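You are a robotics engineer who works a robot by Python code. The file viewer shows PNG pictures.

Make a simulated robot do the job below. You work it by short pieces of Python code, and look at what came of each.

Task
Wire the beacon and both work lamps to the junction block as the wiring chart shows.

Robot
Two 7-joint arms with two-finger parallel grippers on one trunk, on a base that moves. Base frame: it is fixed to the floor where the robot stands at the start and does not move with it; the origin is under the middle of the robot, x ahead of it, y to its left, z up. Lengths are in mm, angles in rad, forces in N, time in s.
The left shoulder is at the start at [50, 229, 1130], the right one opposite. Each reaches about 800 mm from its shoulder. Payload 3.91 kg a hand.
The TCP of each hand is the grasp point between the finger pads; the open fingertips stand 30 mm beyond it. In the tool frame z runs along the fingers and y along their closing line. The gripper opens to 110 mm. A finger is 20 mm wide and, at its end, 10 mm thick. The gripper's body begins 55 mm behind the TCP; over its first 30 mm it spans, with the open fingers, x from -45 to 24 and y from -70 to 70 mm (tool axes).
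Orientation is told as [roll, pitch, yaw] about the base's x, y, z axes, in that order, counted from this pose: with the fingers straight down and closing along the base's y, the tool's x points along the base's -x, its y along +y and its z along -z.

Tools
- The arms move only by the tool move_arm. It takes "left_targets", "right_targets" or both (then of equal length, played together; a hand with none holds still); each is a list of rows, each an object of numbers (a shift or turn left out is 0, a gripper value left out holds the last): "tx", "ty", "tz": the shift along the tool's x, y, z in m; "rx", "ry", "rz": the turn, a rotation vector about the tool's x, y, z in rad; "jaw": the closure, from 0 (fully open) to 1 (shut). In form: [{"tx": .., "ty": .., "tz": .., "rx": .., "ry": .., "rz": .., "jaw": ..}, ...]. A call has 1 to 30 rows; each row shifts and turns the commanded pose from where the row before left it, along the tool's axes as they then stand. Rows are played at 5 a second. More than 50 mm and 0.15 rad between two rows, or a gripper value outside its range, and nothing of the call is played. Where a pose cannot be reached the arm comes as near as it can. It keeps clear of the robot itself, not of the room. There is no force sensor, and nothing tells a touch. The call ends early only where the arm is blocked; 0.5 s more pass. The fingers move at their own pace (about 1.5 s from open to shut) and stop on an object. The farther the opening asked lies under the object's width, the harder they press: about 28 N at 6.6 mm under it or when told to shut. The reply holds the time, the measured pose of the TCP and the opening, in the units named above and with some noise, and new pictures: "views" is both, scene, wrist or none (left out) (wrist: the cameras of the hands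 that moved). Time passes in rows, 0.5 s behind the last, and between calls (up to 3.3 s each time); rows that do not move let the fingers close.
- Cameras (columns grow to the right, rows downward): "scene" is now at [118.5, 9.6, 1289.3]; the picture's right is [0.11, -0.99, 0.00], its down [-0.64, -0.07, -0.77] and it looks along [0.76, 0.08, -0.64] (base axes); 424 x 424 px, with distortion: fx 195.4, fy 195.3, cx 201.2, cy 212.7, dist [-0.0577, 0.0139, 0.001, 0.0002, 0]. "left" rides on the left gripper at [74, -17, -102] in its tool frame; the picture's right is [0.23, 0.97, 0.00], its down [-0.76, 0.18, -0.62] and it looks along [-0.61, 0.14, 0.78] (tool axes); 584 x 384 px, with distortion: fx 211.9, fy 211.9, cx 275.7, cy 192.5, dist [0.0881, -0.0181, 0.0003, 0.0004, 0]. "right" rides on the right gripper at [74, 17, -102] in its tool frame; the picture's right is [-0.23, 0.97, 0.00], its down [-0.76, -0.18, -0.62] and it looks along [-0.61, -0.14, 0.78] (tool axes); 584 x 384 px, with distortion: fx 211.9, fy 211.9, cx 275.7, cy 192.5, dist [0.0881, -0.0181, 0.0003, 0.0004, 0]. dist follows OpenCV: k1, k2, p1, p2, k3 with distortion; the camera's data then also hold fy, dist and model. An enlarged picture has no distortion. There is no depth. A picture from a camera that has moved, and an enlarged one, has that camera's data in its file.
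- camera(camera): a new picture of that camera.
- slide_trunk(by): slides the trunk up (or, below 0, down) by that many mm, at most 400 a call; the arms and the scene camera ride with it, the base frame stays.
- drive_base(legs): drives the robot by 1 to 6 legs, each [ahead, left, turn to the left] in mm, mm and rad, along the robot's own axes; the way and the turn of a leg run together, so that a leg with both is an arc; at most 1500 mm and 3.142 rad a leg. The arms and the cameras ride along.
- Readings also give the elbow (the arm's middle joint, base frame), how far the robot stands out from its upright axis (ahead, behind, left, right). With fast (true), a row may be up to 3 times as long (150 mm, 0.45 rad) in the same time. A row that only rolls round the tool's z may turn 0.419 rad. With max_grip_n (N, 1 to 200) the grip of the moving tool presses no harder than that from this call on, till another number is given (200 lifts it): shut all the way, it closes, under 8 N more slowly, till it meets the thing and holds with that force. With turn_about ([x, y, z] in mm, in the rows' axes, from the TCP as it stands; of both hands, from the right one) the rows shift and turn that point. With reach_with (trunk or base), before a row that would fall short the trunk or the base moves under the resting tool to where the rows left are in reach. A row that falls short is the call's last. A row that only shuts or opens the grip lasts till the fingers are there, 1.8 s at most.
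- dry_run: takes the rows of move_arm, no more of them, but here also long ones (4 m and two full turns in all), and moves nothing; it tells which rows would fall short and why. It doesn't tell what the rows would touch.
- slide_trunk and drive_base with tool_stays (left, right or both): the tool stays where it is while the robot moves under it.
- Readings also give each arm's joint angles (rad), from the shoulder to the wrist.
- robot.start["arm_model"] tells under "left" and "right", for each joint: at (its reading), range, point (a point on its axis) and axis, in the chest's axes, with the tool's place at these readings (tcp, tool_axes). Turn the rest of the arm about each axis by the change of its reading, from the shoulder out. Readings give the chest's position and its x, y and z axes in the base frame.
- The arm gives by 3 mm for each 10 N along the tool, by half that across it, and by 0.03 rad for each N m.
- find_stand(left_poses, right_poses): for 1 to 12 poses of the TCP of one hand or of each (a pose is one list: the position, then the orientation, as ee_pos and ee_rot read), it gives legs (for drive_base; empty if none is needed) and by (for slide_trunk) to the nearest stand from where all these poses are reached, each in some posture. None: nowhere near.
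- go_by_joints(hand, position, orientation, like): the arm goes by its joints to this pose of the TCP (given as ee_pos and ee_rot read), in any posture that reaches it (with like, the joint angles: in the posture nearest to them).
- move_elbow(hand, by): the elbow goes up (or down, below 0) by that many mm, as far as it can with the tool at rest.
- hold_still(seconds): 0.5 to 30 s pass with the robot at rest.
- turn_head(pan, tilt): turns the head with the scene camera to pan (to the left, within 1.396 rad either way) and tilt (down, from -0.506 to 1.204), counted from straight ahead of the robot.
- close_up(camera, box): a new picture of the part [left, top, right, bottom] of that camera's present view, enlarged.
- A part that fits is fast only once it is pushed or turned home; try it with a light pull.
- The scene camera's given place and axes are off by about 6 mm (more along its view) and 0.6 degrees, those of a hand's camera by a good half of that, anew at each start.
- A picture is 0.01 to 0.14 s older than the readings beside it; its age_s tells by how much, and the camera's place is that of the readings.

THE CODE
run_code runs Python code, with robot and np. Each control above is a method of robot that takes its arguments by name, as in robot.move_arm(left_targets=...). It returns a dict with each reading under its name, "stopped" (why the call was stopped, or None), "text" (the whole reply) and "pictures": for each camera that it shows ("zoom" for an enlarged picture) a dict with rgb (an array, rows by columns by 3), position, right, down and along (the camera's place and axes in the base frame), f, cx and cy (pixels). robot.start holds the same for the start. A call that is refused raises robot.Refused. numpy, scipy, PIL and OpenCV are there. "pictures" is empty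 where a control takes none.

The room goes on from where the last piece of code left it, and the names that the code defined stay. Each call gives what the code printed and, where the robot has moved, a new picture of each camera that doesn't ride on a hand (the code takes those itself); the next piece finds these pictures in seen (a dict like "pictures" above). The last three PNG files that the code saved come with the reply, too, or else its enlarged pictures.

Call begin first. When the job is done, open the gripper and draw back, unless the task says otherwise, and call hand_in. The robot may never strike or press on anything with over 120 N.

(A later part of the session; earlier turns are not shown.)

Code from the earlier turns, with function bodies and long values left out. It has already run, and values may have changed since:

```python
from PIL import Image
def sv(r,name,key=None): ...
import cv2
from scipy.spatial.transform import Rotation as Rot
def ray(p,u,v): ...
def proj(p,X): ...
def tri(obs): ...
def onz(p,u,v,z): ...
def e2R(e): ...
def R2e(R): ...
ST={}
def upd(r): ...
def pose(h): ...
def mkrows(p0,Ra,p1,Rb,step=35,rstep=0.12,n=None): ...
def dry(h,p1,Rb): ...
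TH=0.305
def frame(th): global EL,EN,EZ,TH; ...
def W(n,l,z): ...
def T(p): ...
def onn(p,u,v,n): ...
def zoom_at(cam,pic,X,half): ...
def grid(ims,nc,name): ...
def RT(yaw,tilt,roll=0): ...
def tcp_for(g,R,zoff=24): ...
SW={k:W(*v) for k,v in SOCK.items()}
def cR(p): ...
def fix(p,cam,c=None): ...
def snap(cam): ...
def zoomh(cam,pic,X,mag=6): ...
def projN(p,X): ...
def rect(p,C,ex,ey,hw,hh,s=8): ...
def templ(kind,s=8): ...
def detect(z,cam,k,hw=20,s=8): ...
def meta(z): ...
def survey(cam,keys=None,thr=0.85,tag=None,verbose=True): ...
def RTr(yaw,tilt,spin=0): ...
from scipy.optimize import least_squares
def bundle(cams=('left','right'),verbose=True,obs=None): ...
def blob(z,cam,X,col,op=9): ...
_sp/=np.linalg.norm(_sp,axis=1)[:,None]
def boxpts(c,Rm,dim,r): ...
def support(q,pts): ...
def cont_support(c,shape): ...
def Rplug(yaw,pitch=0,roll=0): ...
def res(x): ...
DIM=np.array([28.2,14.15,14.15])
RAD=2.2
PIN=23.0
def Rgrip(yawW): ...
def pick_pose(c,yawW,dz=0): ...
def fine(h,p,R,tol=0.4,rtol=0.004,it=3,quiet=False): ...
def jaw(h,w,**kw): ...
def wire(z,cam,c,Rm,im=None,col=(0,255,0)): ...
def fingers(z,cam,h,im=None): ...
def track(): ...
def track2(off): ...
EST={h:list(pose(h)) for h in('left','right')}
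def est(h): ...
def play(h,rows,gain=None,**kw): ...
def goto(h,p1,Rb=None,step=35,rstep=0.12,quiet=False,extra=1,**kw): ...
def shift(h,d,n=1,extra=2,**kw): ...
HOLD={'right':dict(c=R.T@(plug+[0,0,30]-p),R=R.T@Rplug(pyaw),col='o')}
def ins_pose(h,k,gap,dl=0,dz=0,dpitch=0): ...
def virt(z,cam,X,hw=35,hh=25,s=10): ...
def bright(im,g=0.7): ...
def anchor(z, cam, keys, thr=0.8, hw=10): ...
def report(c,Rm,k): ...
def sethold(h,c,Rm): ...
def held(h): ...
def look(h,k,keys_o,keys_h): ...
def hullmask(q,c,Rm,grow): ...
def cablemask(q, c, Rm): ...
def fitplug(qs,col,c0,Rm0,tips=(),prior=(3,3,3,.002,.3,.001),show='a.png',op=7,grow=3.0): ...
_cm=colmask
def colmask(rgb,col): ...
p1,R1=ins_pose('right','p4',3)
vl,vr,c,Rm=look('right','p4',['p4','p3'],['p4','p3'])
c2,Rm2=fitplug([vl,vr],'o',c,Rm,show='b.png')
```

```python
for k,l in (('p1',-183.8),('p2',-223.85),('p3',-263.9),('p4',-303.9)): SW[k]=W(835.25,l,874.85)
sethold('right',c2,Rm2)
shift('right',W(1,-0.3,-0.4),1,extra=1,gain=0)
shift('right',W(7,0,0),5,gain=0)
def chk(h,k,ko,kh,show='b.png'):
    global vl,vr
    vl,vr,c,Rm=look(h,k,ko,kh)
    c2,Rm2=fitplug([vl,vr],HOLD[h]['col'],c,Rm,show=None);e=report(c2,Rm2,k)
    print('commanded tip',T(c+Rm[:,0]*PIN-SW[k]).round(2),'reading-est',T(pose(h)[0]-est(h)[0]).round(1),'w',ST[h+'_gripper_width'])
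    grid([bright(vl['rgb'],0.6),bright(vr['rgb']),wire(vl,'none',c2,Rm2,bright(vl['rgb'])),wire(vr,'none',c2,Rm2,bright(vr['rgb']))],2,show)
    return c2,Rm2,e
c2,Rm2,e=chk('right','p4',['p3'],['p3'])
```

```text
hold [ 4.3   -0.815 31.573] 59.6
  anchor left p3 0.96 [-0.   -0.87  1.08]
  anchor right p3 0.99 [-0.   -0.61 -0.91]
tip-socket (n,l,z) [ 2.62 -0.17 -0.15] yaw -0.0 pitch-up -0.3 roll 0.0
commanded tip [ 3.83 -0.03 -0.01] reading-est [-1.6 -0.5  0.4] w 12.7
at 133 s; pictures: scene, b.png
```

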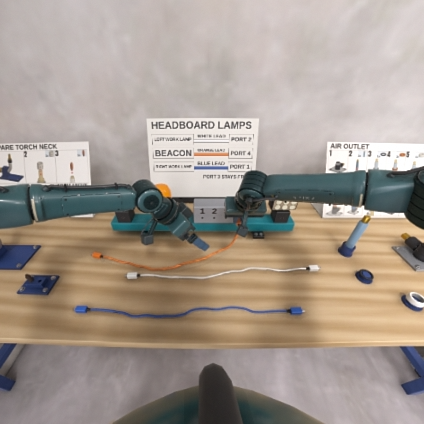

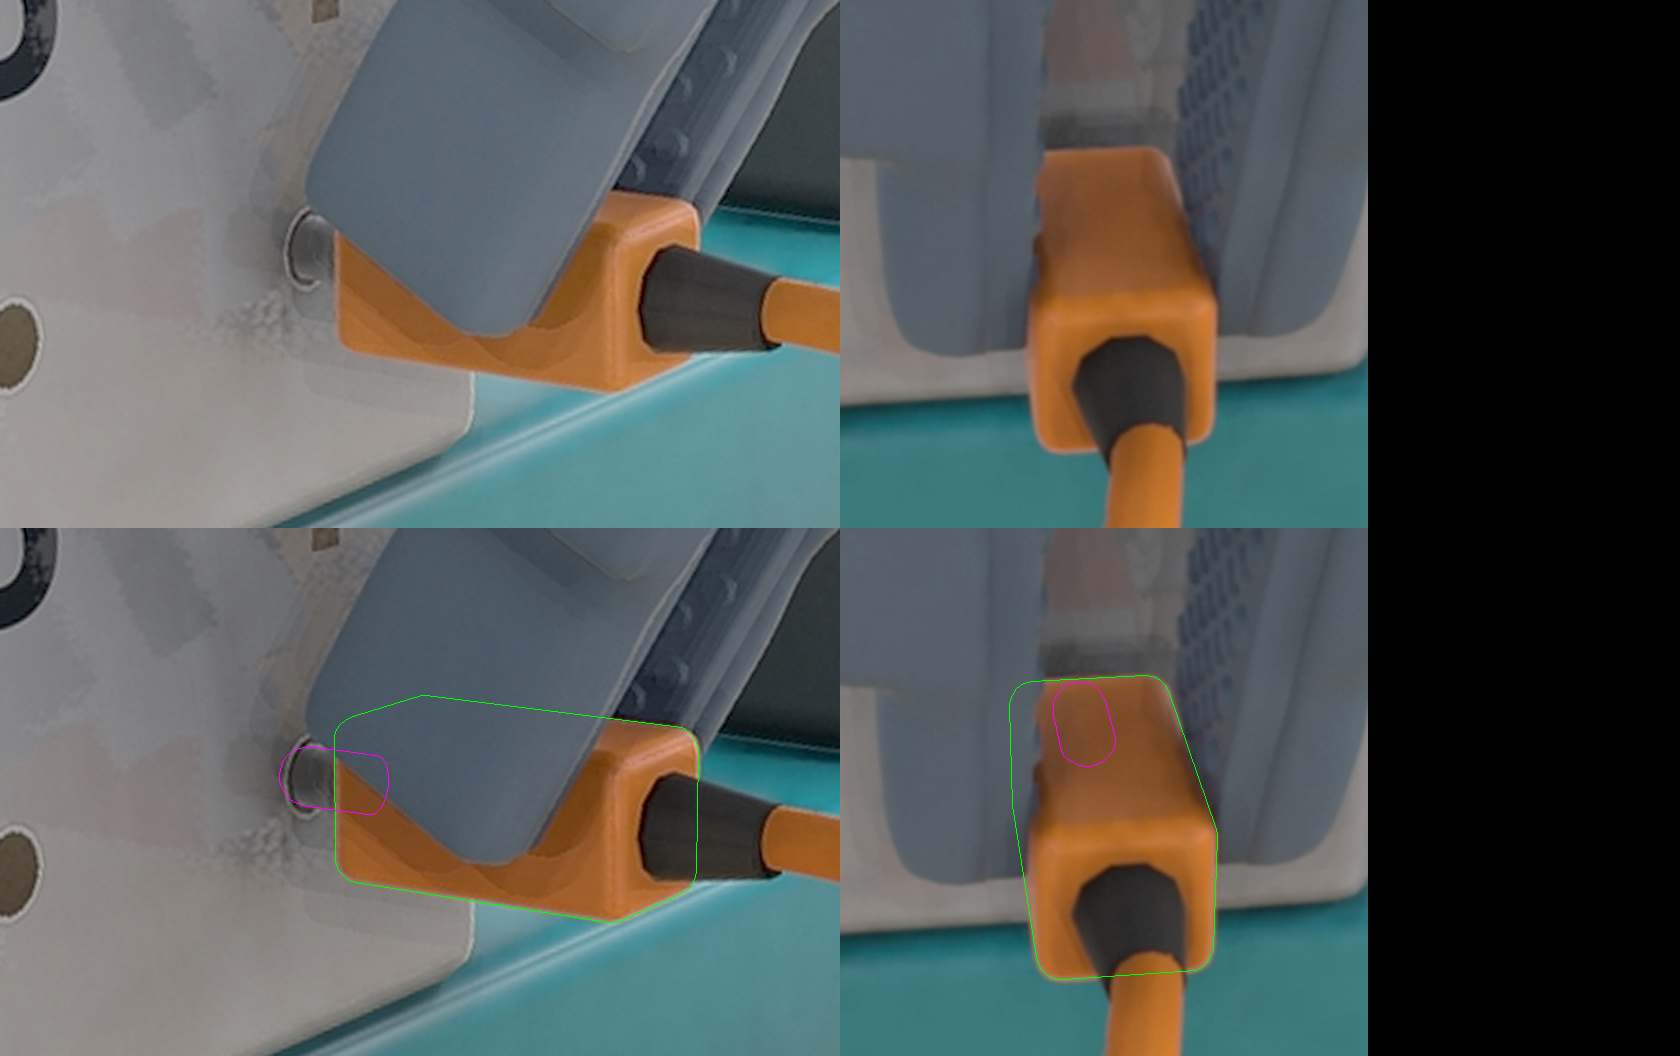

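```python
shift('right',W(6,0,0),4,gain=0)
c2,Rm2,e=chk('right','p4',['p3'],['p3'])
```

```text
anchor left p3 0.97 [-0.   -2.92 -0.24]
  anchor right p3 0.99 [-0.   -1.07 -1.25]
tip-socket (n,l,z) [ 5.3  -0.39 -0.13] yaw -0.0 pitch-up -0.3 roll -0.0
commanded tip [ 9.83 -0.03 -0.01] reading-est [-5.1 -0.3  0.1] w 12.7
at 135 s; pictures: scene, b.png
```

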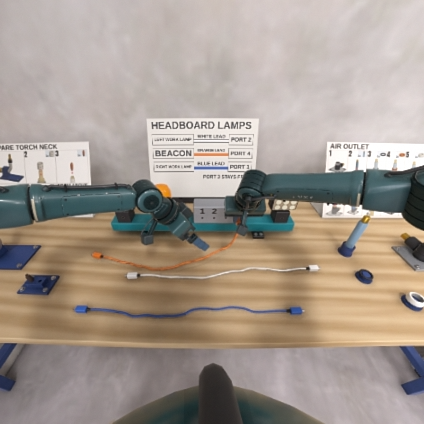

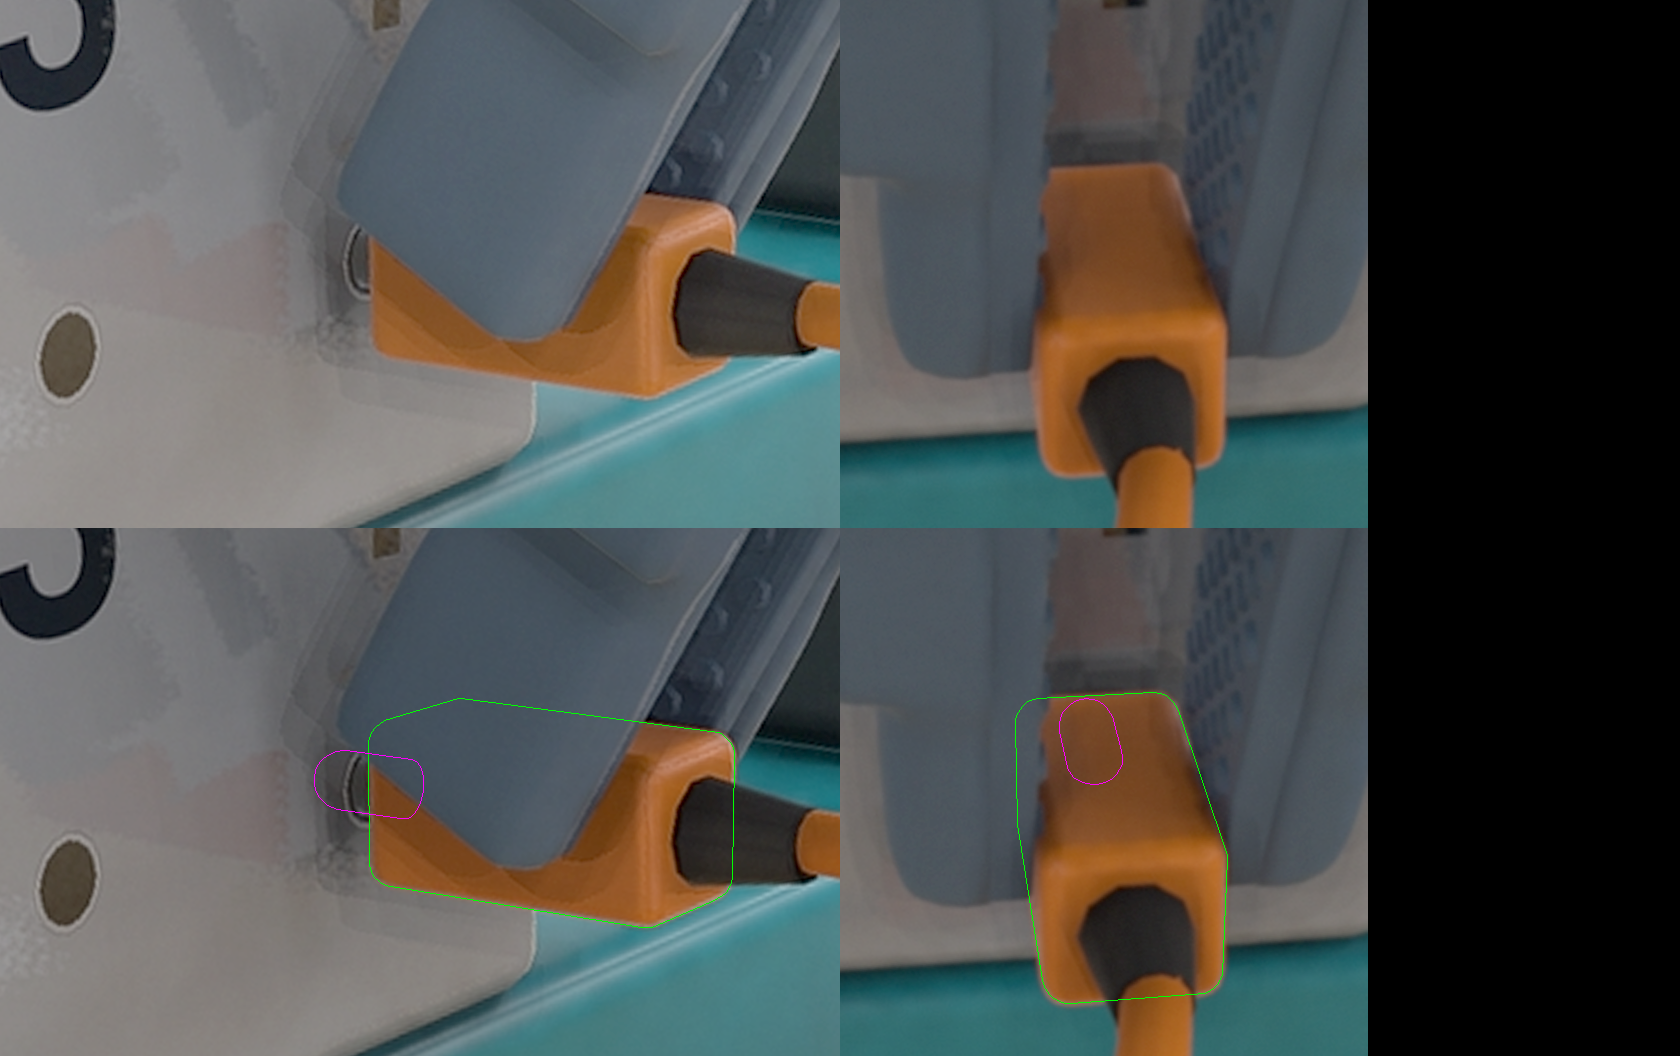

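```python
def play(h,rows,gain=None,**kw):
    r=None
    for i in range(0,len(rows),30):
        ch=rows[i:i+30]
        r=upd(robot.move_arm(**{h+'_targets':ch},**kw))
        p,R=est(h);L=0
        for w in ch:
            t=np.array([w.get('tx',0),w.get('ty',0),w.get('tz',0)])*1000;rv=np.array([w.get('rx',0),w.get('ry',0),w.get('rz',0)])
            p=p+R@t;R=R@Rot.from_rotvec(rv).as_matrix();L+=np.linalg.norm(t)+200*np.linalg.norm(rv)
        q,Rq=pose(h)
        g=gain if gain is not None else (0 if L==0 else min(0.8,0.25+L/250))
        if r.get('stopped') or (gain is None and np.linalg.norm(q-p)>7): g=1;print('pose off by',T(q-p),r.get('stopped'))
        EST[h]=[p+g*(q-p),R@Rot.from_rotvec(g*Rot.from_matrix(R.T@Rq).as_rotvec()).as_matrix()]
        if r.get('stopped'): break
    return r
print(ST['chest position'],ST['chest axes'],ST['left_ee_pos'],ST['right_ee_pos'],ST['right_ee_rot'])
r=shift('right',W(3,0,0),3,gain=0);print(r['text'])
c2,Rm2,e=chk('right','p4',['p3'],['p3'])
```

```text
[234.1, -133.2, 1127.6] [[0.9531, 0.3026, 0.0013], [-0.3026, 0.9531, 0.0002], [-0.0012, -0.0006, 1.0]] [749.6, 64.6, 904.0] [857.7, -62.8, 904.3] [-0.007, -0.518, 0.29]
time_s: 135.7
left_ee_pos: [749.9, 64.7, 903.8]
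left_ee_rot: [0.007, -0.607, -0.764]
left_gripper_width: 110.2
left_joint angles: [1.618, 0.511, -1.855, 1.546, 1.653, -0.703, -0.065]
left_elbow: [437.7, 312.8, 1133.8]
right_ee_pos: [861.4, -61.2, 904.2]
right_ee_rot: [-0.007, -0.517, 0.29]
right_gripper_width: 12.7
right_joint angles: [1.681, 0.424, -1.93, 1.405, -1.911, 1.028, -1.976]
right_elbow: [659.3, -355.1, 1151.4]
right joints allow a turn about the tool's z of: [5.585, -1.047]
trunk travel left (down, up): [-350.0, 153.0]
robot x, y, heading: [233.4, -131.9, 0.304]
stands out: [642.0, 295.0, 433.0, 411.0]
chest position: [234.5, -133.0, 1127.5]
chest axes: [[0.9531, 0.3026, 0.0009], [-0.3026, 0.9531, 0.0002], [-0.0008, -0.0004, 1.0]]
head pan, tilt: [0.002, 0.649]
  anchor left p3 0.96 [ 0.   -2.93 -0.26]
  anchor right p3 0.98 [ 0.   -1.3   0.46]
tip-socket (n,l,z) [ 8.9  -0.25 -0.17] yaw -0.0 pitch-up -0.7 roll -0.0
commanded tip [12.83 -0.03 -0.01] reading-est [-4.1  0.2 -0. ] w 12.7
at 136 s; pictures: scene, b.png
```

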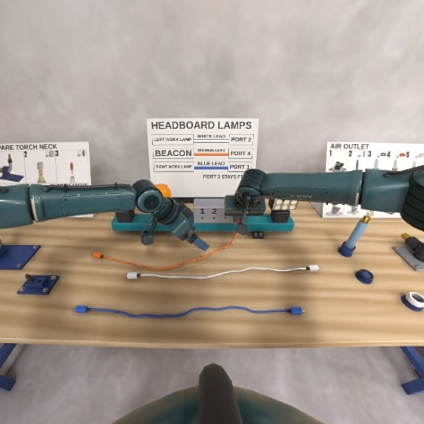

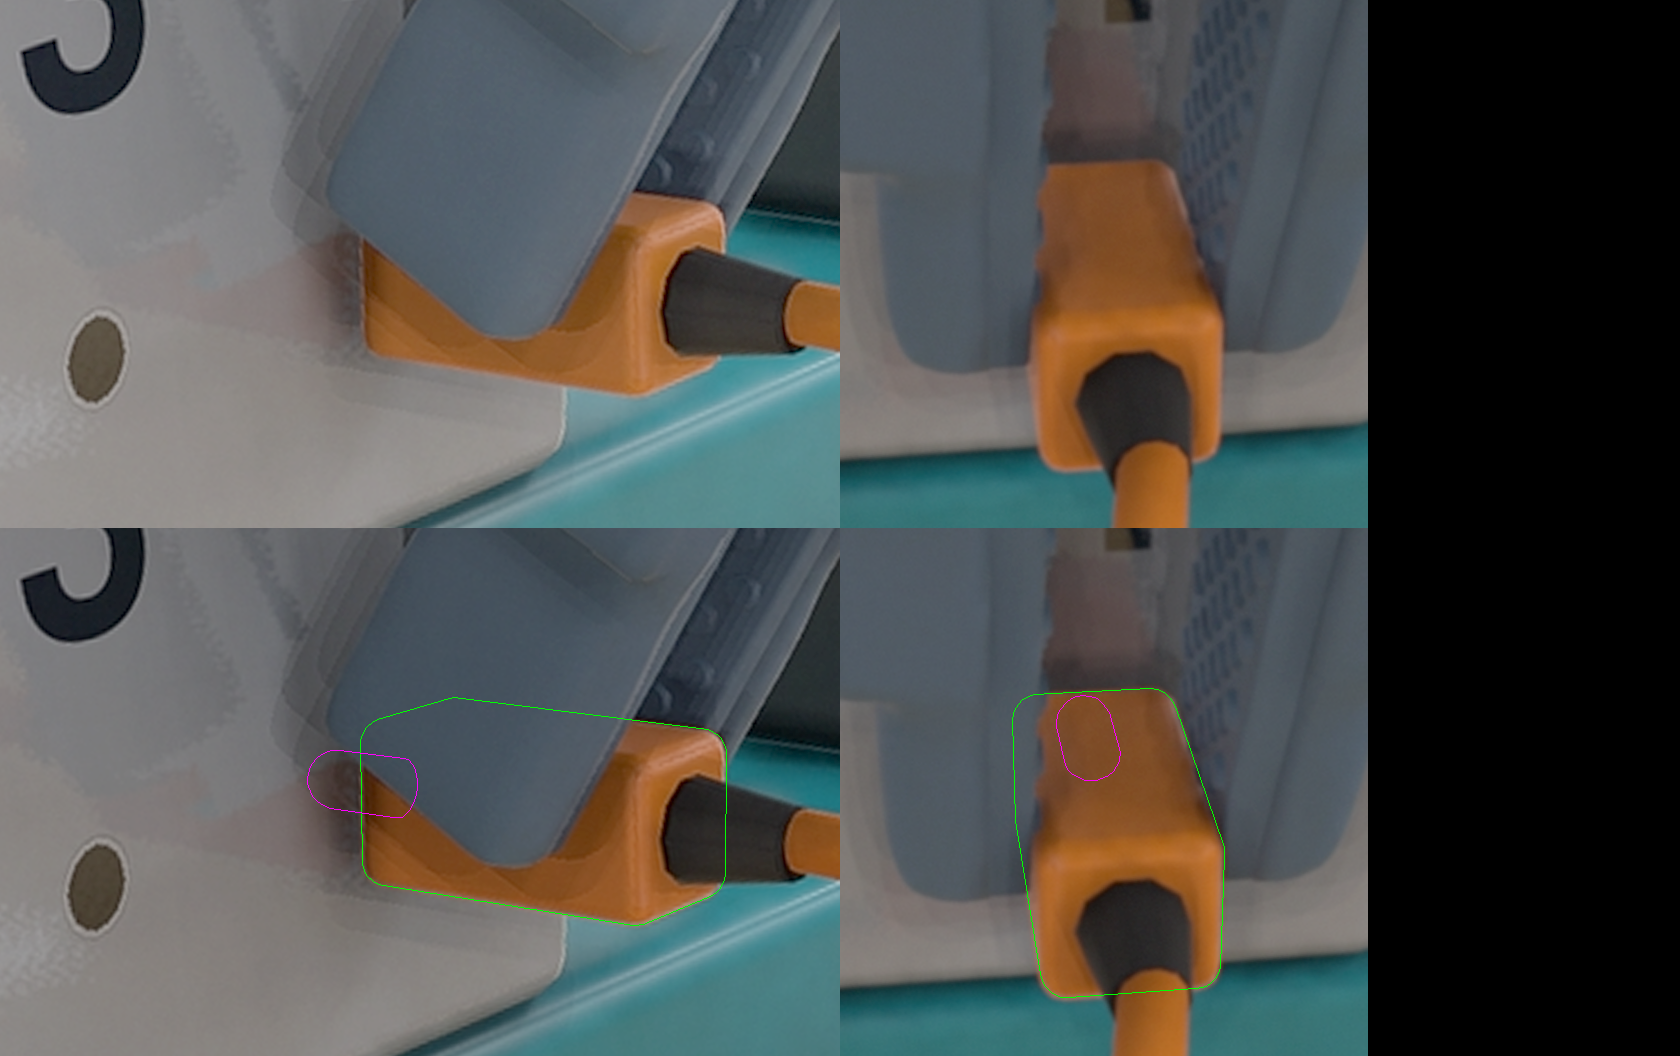

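```python
shift('right',W(1.5,0,0),1,gain=0)
c2,Rm2,e=chk('right','p4',['p3'],['p3'],show='a.png')
shift('right',W(-7.3,0,0),5,gain=0)
c2,Rm2,e=chk('right','p4',['p3'],['p3'])
```

```text
anchor left p3 0.96 [ 0.   -2.79 -0.21]
  anchor right p3 0.98 [ 0.   -1.41 -1.54]
tip-socket (n,l,z) [ 9.3   0.03 -0.16] yaw -0.0 pitch-up -0.8 roll -0.0
commanded tip [14.33 -0.03 -0.01] reading-est [-5.2  0.2 -0. ] w 12.7
  anchor left p3 0.96 [-0.   -0.73  1.13]
  anchor right p3 0.98 [-0.    1.27  0.9 ]
tip-socket (n,l,z) [ 9.44  0.23 -0.12] yaw -0.0 pitch-up 0.1 roll -0.0
commanded tip [ 7.03 -0.03 -0.01] reading-est [ 2.3  0.1 -0.7] w 12.7
at 138 s; pictures: scene, a.png, b.png
```

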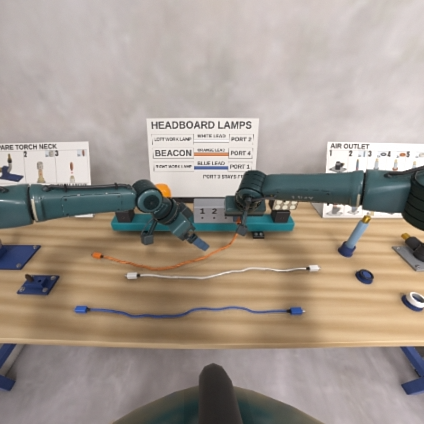

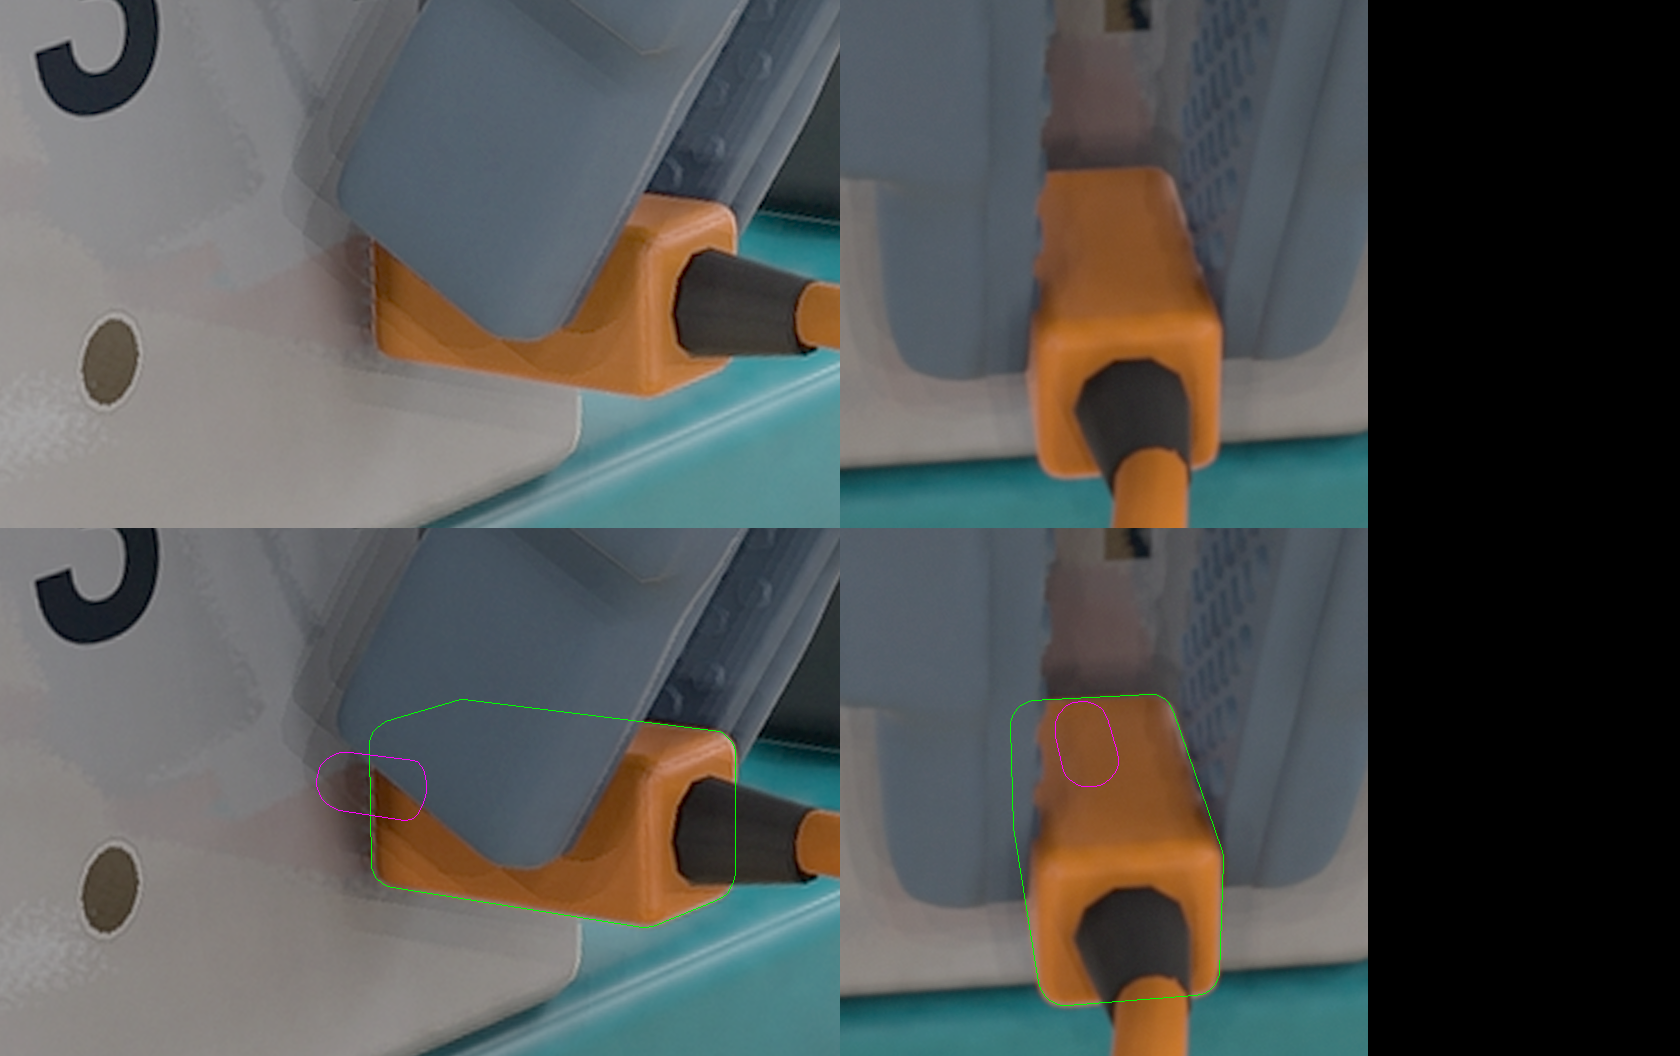

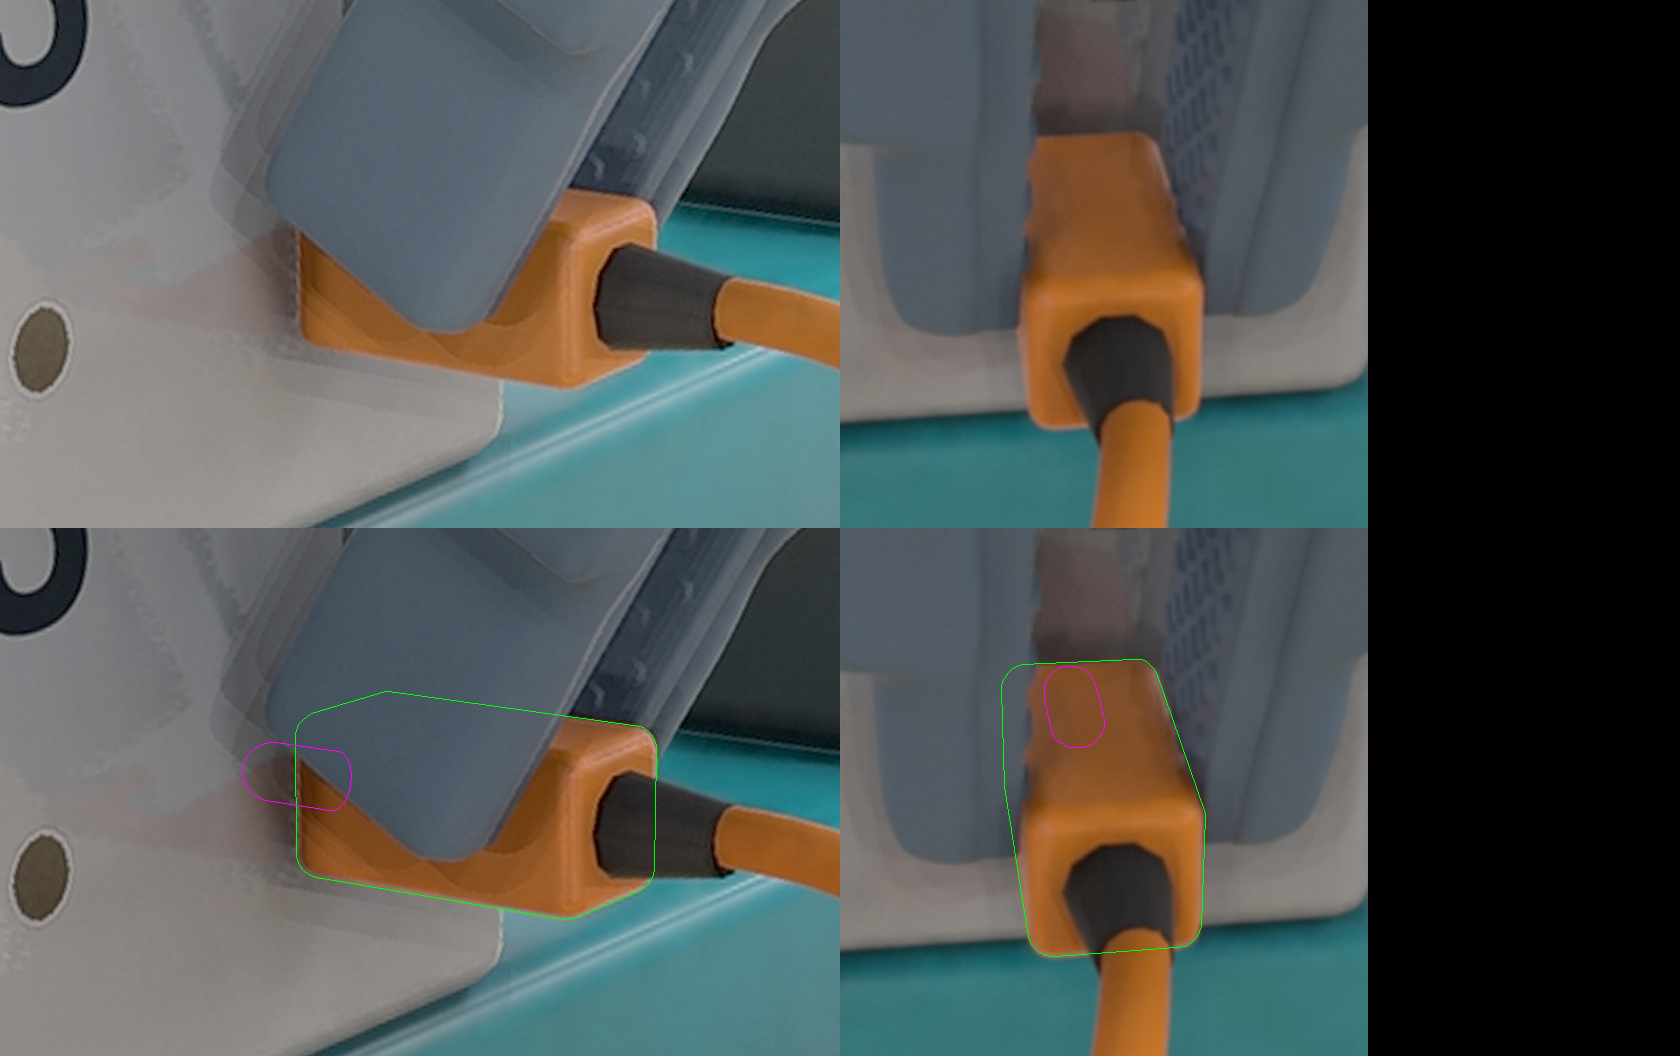

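```python
def release(h,w=28):
    jaw(h,w);p,R=est(h)
    goto(h,p+W(-12,0,30),R,step=8,quiet=True);goto(h,p+W(-60,0,70),R,step=20)
shift('right',W(2.3,0,0),2,gain=0)
release('right')
def seated(cam,k,col,ko,name='a.png'):
    c=SW[k]-EN*14.0;Rm=Rplug(TH)
    z=zoomh(cam,snap(cam),c,6);q=anchor(z,cam,ko);v=virt(q,'none',c,35,22,12)
    return [bright(v['rgb']),wire(v,'none',c,Rm,bright(v['rgb']))]
grid(seated('left','p4','o',['p3']),2,'a.png')
goto('left',W(660,-60,980),RT(-60,35))
goto('right',W(600,-450,1030),RT(0,25))
goto('left',W(600,60,1030),RT(0,25))
```

```text
right width 27.6
right at [ 747.  -301.8  975.8] err [-2.3  1.2  1.6] rot [-0.04 -0.18 -0.21] w 27.6
  anchor left p3 0.97 [ 0.   -0.46  0.98]
left at [658.7 -61.5 978.1] err [-1.3 -1.5 -1.9] rot [-0.1   0.27  0.02] w 110.2
right at [ 601.3 -448.7 1029.7] err [ 1.3  1.3 -0.3] rot [0.05 0.08 0.17] w 27.6
left at [ 596.2   61.9 1031. ] err [-3.8  1.9  1. ] rot [-0.26 -0.15  0.2 ] w 110.2
at 148 s; pictures: scene, a.png
```

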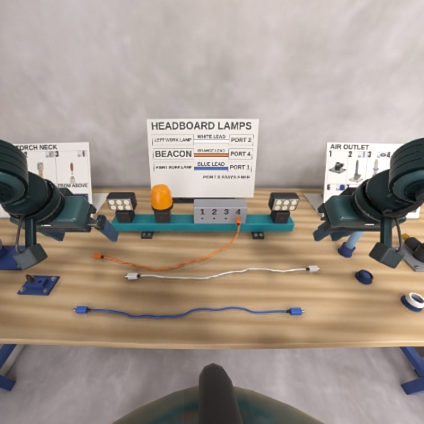

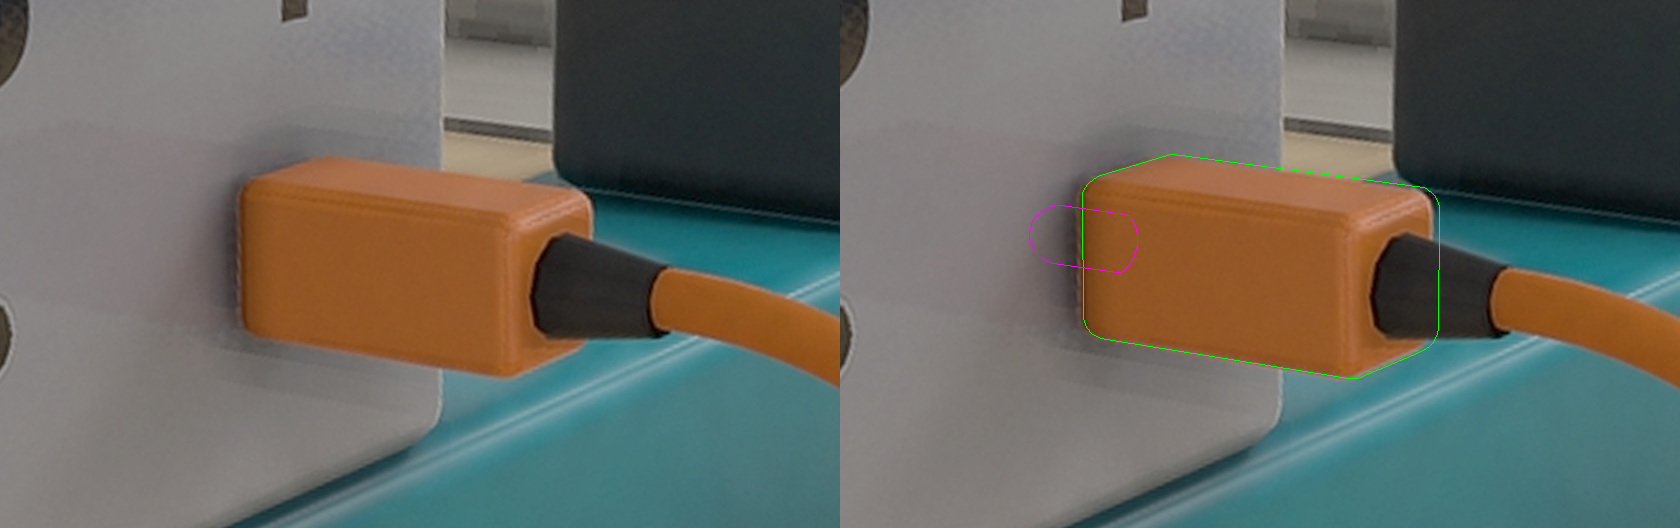

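```python
def topmap(name='a.png',z=806):
    s=snap('scene');ims=[]
    G=np.zeros((int(420*1.6),int(1000*1.6),3),np.uint8)
    for l0 in (150,-200,-550):
        zz=zoom_at('scene',s,W(660,l0,z),75);im=rect(fix(zz,'scene'),W(650,-200,z),-EL,-EN,500,210,1.6);m=im.sum(2)>0
        m=cv2.erode(m.astype(np.uint8),np.ones((5,5)))>0;G[m]=im[m]
    for l in range(-700,301,100):
        x=int((300-l)*1.6);cv2.line(G,(x,0),(x,12),(255,0,0),1);cv2.putText(G,str(l),(x+2,24),0,0.45,(255,255,255),1)
    for n in range(500,851,50):
        y=int((860-n)*1.6);cv2.line(G,(0,y),(12,y),(255,0,0),1);cv2.putText(G,str(n),(14,y+4),0,0.45,(255,255,255),1)
    Image.fromarray(G).save(name);return s
s=topmap()
g=onz(fix(s,'scene'),98,256,812);print(T(g))
g[2]=807
goto('left',g+W(-10,0,100),RT(0,10),extra=3)
pl=snap('left');za=zoomh('left',pl,g,4)
grid([pl,za],2,'b.png')
```

```text
[707.597 147.04  812.   ]
left at [699.1 151.1 907.1] err [1.5 4.1 0.1] rot [ 0.34  0.09 -0.02] w 110.2
at 150 s; pictures: scene, a.png, b.png
```

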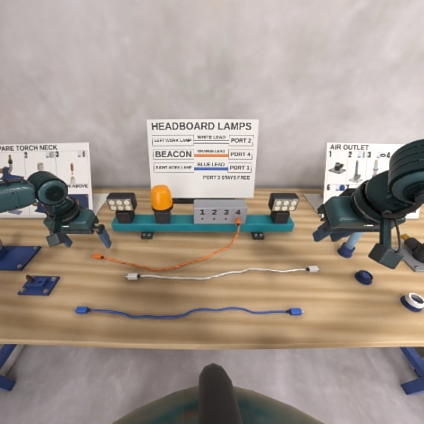

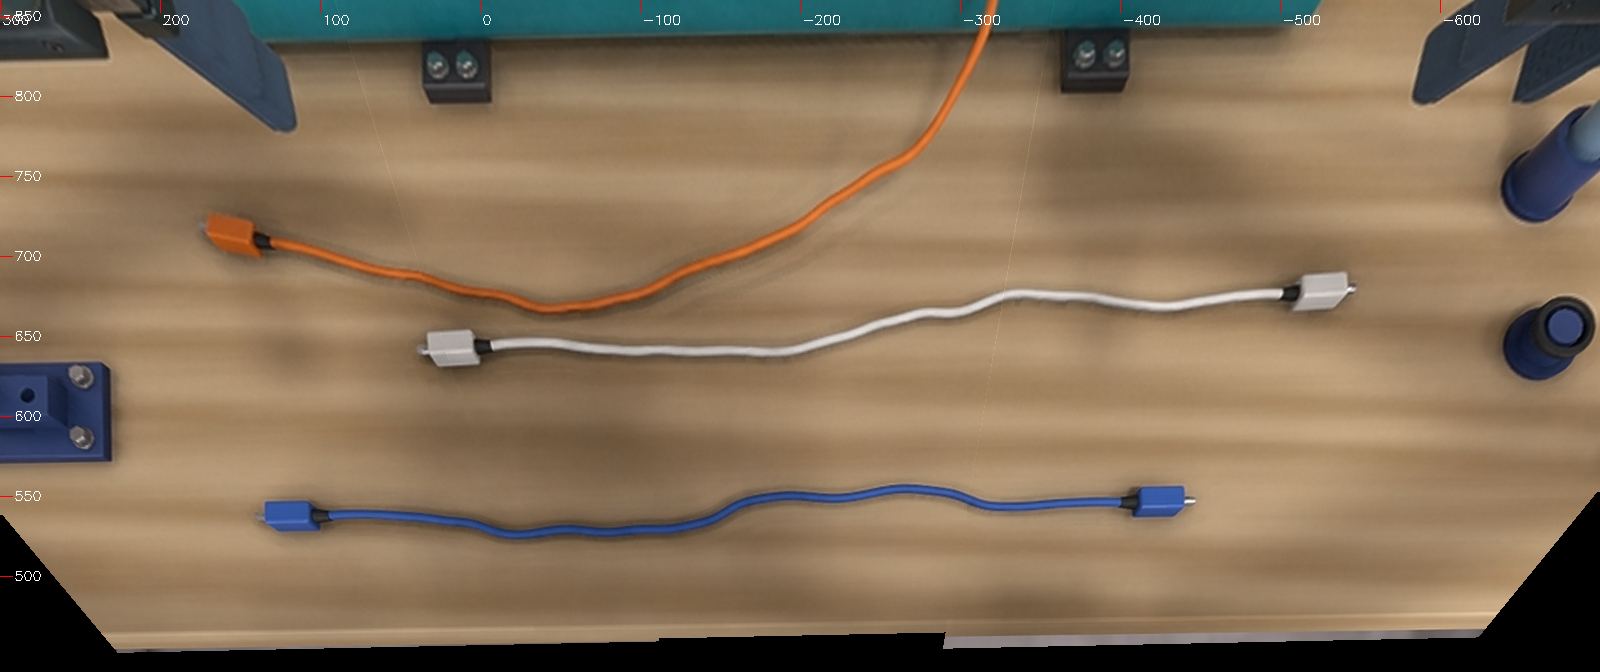

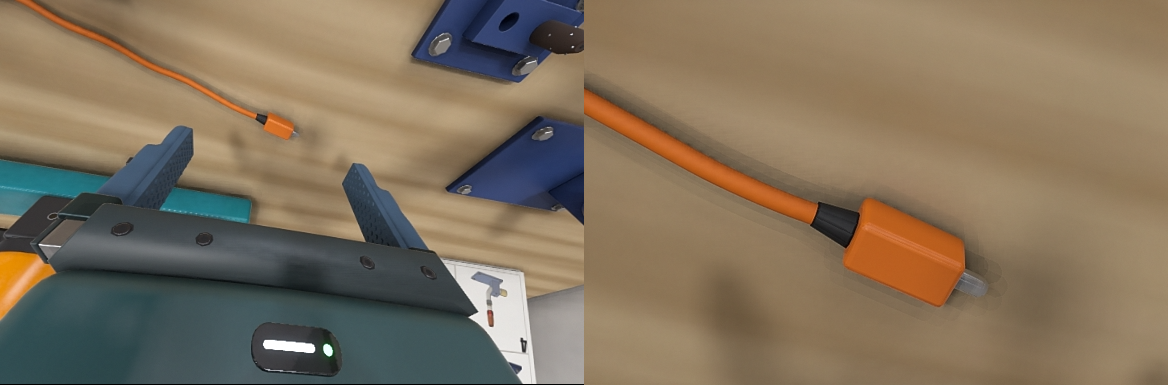

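```python
def fit_table(zs,cam,col,g,yaw0,show='a.png',op=9):
    sup=[];cs=[]
    for z in zs:
        m=_cm(z['rgb'],col)
        cst=blob(z,cam,g,col,op=op);cs.append(cst);s,ok=cont_support(cst,z['rgb'].shape);sup.append((s-3,ok))
    o=onz(fix(zs[0],cam),*((cs[0].max(0)+cs[0].min(0))/2),807)
    def res(x):
        out=[]
        for z,(s,ok) in zip(zs,sup):
            q=fix(z,cam);c=np.array([x[0],x[1],807.]);d=(c-q['position'])@q['along']
            out+=list(((support(q,boxpts(c,Rplug(x[2]),DIM,RAD))-s)*d/q['f'])[ok])
        return np.array(out)
    sol=least_squares(res,[o[0],o[1],yaw0],x_scale=[1,1,.05]);sol=least_squares(res,sol.x,x_scale=[1,1,.05],loss='cauchy',f_scale=0.3);x=sol.x
    c=np.array([x[0],x[1],807.]);print('plug',T(c),'yaw',np.degrees(x[2]-TH).round(1),'rms',np.sqrt((sol.fun**2).mean()).round(2))
    ims=[]
    for z,cc in zip(zs,cs):
        im=z['rgb'].copy();cv2.polylines(im,[cc.astype(np.int32)],True,(0,255,255),1);ims.append(wire(z,cam,c,Rplug(x[2]),im))
    if show: grid(ims,len(ims),show)
    return c,x[2]
def pick_pose(c,yawW,dz=0):
    f=np.array([np.cos(yawW),np.sin(yawW),0]);p=np.array(c,float)-f*16.5;p[2]=831.6+dz
    return p,Rgrip(yawW)
plug,pyaw=fit_table([za],'left','o',g,TH+np.radians(80))
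jaw('left',36)
p,R=pick_pose(plug,pyaw,70);d=dry('left',p,R)
goto('left',p,R)
p,R=pick_pose(plug,pyaw,20);goto('left',p,R,step=15);goto('left',p,R,extra=2)
pl=snap('left');zb=zoomh('left',pl,plug+[0,0,6],3.5)
grid([pl,fingers(zb,'left','left',wire(zb,'left',plug,Rplug(pyaw)))],2,'b.png')
```

```text
plug [722.498 157.271 807.   ] yaw 77.2 rms 0.18
left width 35.8
every row is in reach
left at [720.2 138.4 903.7] err [ 1.3 -2.7  2.1] rot [-0.09 -0.17  0.21] w 35.8
left at [716.6 141.2 851.2] err [-2.2 -0.  -0.4] rot [ 0.16 -0.09  0.2 ] w 35.8
left at [718.6 141.7 852.4] err [-0.2  0.5  0.8] rot [ 0.04 -0.11 -0.35] w 35.8
at 156 s; pictures: scene, a.png, b.png
```

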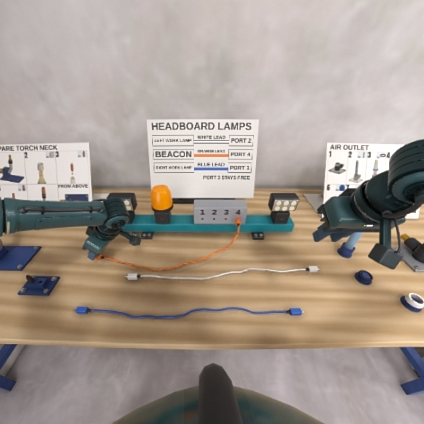

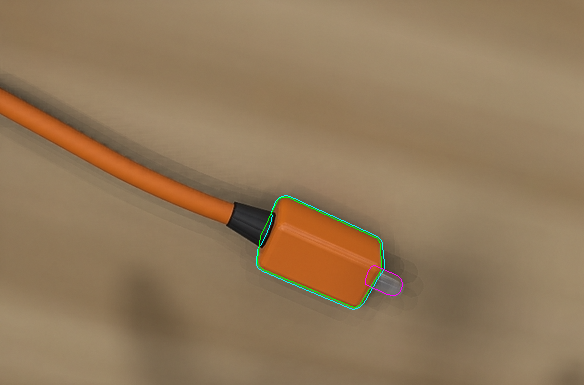

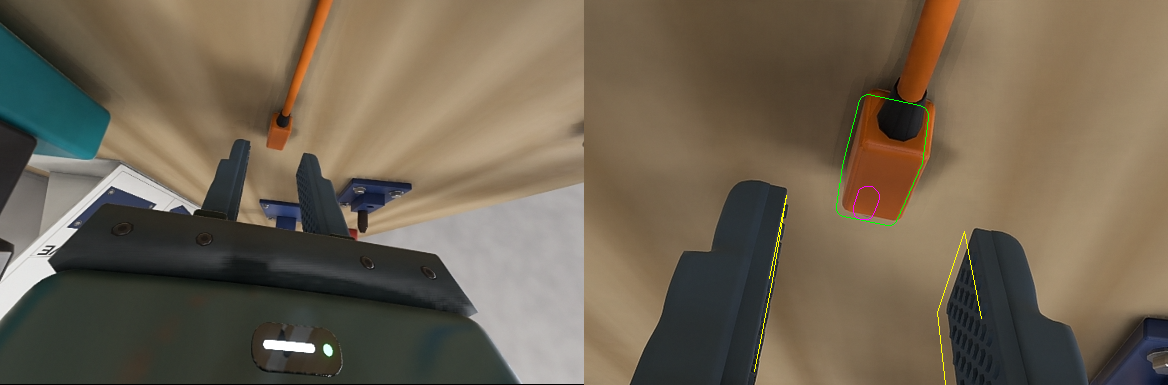

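```python
def grab(h,plug,pyaw,col,dy=0.0,name='a.png',lift=30):
    p,R=pick_pose(plug,pyaw,0);p=p+R[:,1]*dy
    goto(h,p+[0,0,8],R,step=5,quiet=True);goto(h,p+[0,0,3],R,step=3,quiet=True);goto(h,p,R,step=1.5,extra=2)
    z0=zoomh(h,snap(h),plug+[0,0,2],4.5)
    jaw(h,22);jaw(h,0)
    z1=zoomh(h,snap(h),plug+[0,0,2],4.5)
    p,R=est(h);c=R.T@(plug-p);c[1]=YC[h]
    HOLD[h]=dict(c=c,R=R.T@Rplug(pyaw),col=col)
    goto(h,p+[0,0,lift],R,step=8)
    z2=zoomh(h,snap(h),plug+[0,0,lift+2],4.5)
    grid([virt(z0,h,plug,22,22,10),virt(z1,h,plug,22,22,10),virt(z2,h,plug+[0,0,lift],22,22,10)],3,name)
YC={'right':-0.8,'left':0.5}
grab('left',plug,pyaw,'o')
```

```text
left at [719.9 141.1 830.5] err [ 1.1 -0.  -1.1] rot [0.09 0.36 0.09] w 35.8
left width 21.7
left width 12.7
left at [718.6 139.3 861.9] err [-0.6 -1.8  0.6] rot [-0.1   0.31  0.07] w 12.7
at 161 s; pictures: scene, a.png
```

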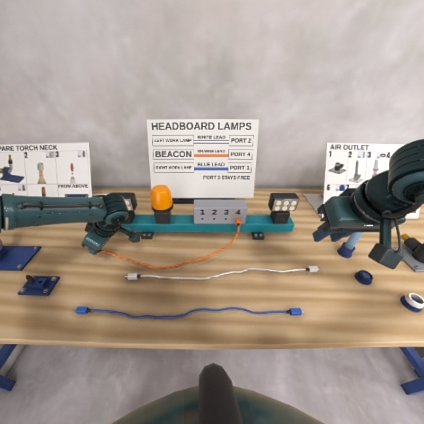

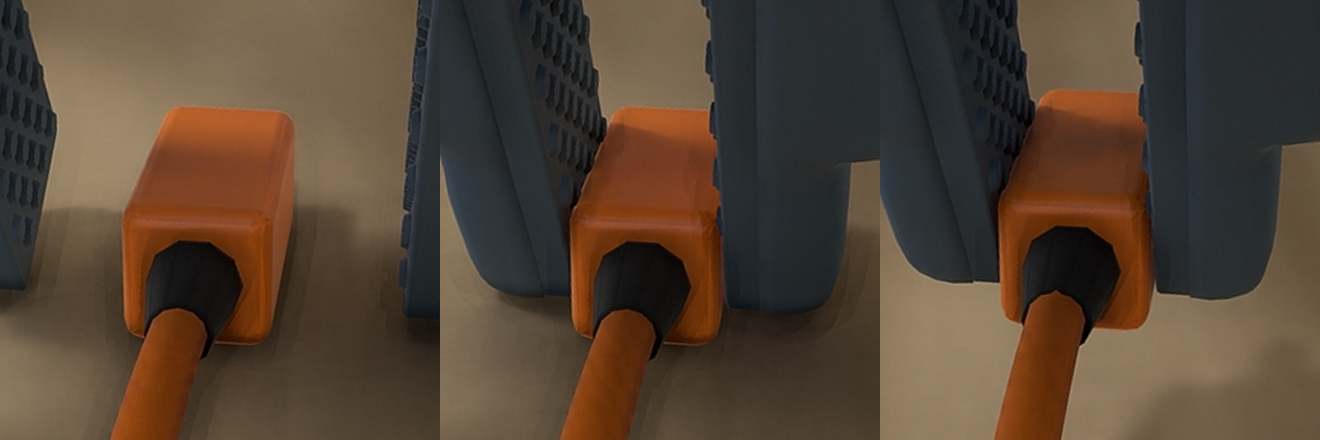

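```python
for k,l in (('LL',91.1),('B',-43.75),('RL',-458.7)): SW[k]=W(835.1,l,SW[k][2])
p,R=est('left');goto('left',p+[0,0,65],R,step=15)
p1,R1=ins_pose('left','B',65,dz=25)
goto('left',p1,R1,step=12,rstep=0.07)
p1,R1=ins_pose('left','B',25)
goto('left',p1,R1,step=8)
jaw('right',110)
dry('right',W(660,-290,990),RT(60,35))
goto('right',W(660,-290,990),RT(60,35))
goto('right',W(735,-198,908),RT(60,35),step=25,extra=3)
s=snap('scene');pr=snap('right');pl=snap('left');grid([pl,pr],2,'a.png')
vl,vr,c,Rm=look('left','B',['B'],['B'])
c2,Rm2=fitplug([vl,vr],'o',c,Rm,show='b.png');report(c2,Rm2,'B')
```

```text
left at [719.8 139.6 926.4] err [ 0.9 -0.9 -0.1] rot [-0.15  0.07 -0.06] w 12.7
left at [732.3 -42.9 924.8] err [1.6 1.4 0. ] rot [-0.19 -0.06  0.06] w 12.7
left at [769.6 -45.3 899.4] err [-1.  -1.  -0.4] rot [0.28 0.11 0.16] w 12.7
right width 110.2
every row is in reach
right at [ 658.2 -290.8  991.2] err [-1.8 -0.8  1.2] rot [ 0.15  0.13 -1.28] w 110.2
pose off by [-76.759 -92.903  83.3  ] None
right at [ 658.2 -290.9  991.3] err [-76.8 -92.9  83.3] rot [ 0.13  0.09 -1.31] w 110.2
  anchor right B 0.85 [ 0.    1.04 -0.83]
  anchor left B 0.71 [ 0.   -0.4  -0.67]
tip-socket (n,l,z) [-27.4   -2.05  -0.02] yaw 0.1 pitch-up -1.0 roll 0.1
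at 174 s; pictures: scene, a.png, b.png
```

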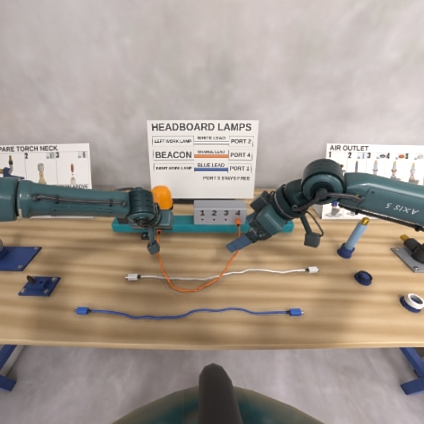

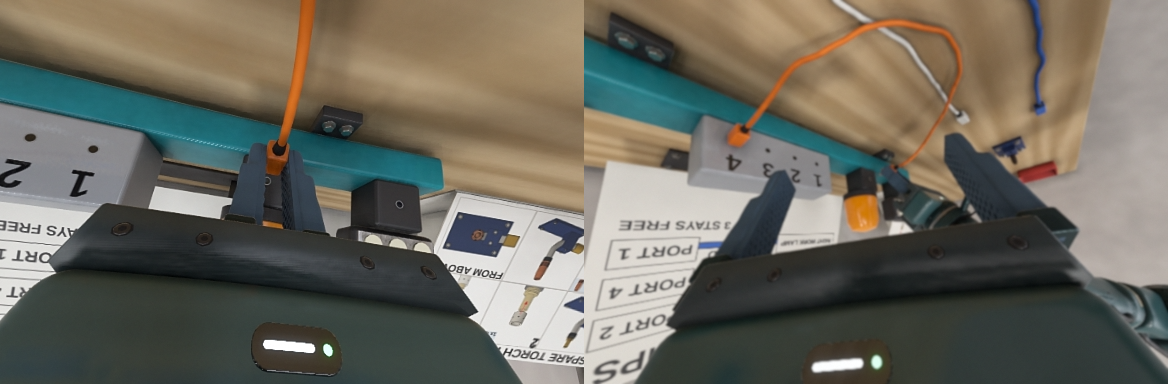

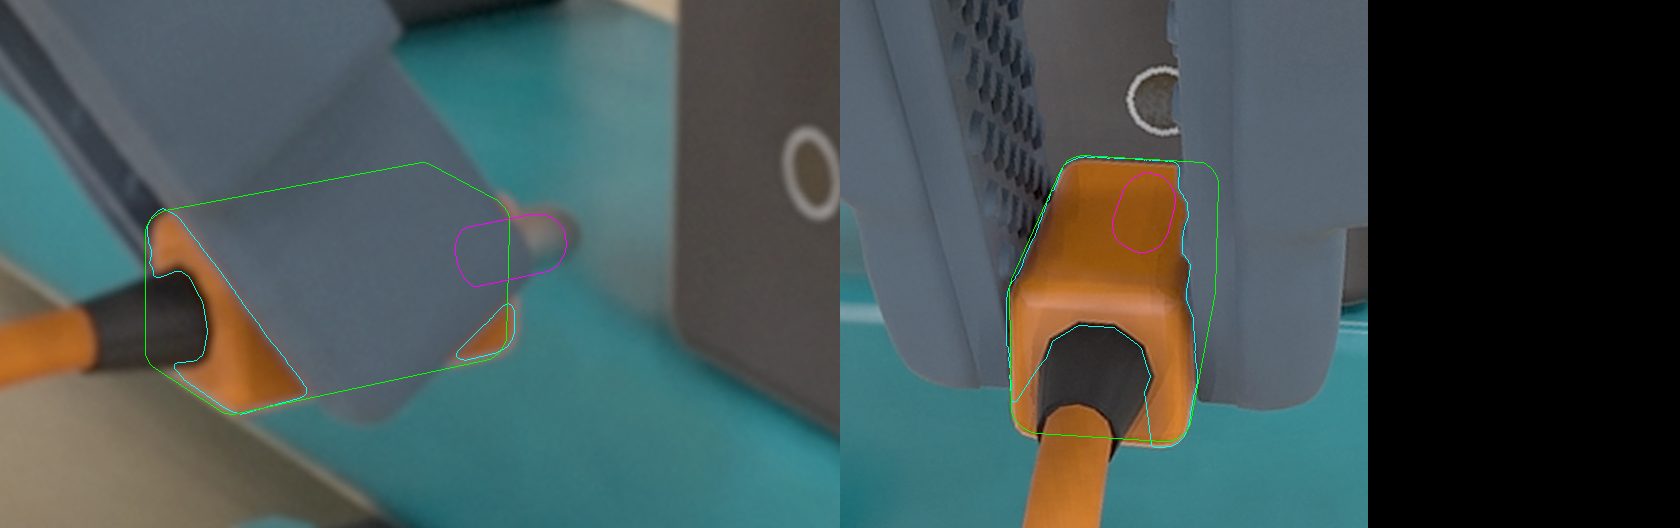

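```python
print({k:v for k,v in ST.items() if 'right' in k or 'short' in k})
dry('right',W(735,-198,908),RT(60,35))
dry('right',W(735,-198,908),RT(50,35))
dry('right',W(735,-198,908),RT(50,25))
print(robot.start['arm_model']['right']['range'])
```

```text
{'right_ee_pos': [713.7, -92.4, 991.3], 'right_ee_rot': [0.003, -0.612, 1.31], 'right_gripper_width': 110.2, 'right_joint angles': [1.566, 0.895, -1.52, 2.004, -1.625, 1.004, -3.016], 'right_elbow': [623.4, -492.3, 1132.4], "right joints allow a turn about the tool's z of": [5.934, 0.0], 'right hand out of reach, approached as far as the arm can': 'row 1 (row 1: joint 7 at its end (1 is at the shoulder); short by 27.0 mm and 0.035 rad)'}
right hand would fall short: row 3 (row 3: joint 7 at its end (1 is at the shoulder); short by 43.0 mm and 0.017 rad; another posture of the arm reaches the last pose; with reach_with the robot looks for a place from which the rows are in reach)
every row is in reach
every row is in reach
[[-1.15192, 2.96706], [-0.40143, 2.56563], [-2.56563, 2.56563], [0.03491, 2.51327], [-2.86234, 2.86234], [-2.00713, 2.00713], [-3.00197, 3.00197]]
at 174 s; pictures: scene
```

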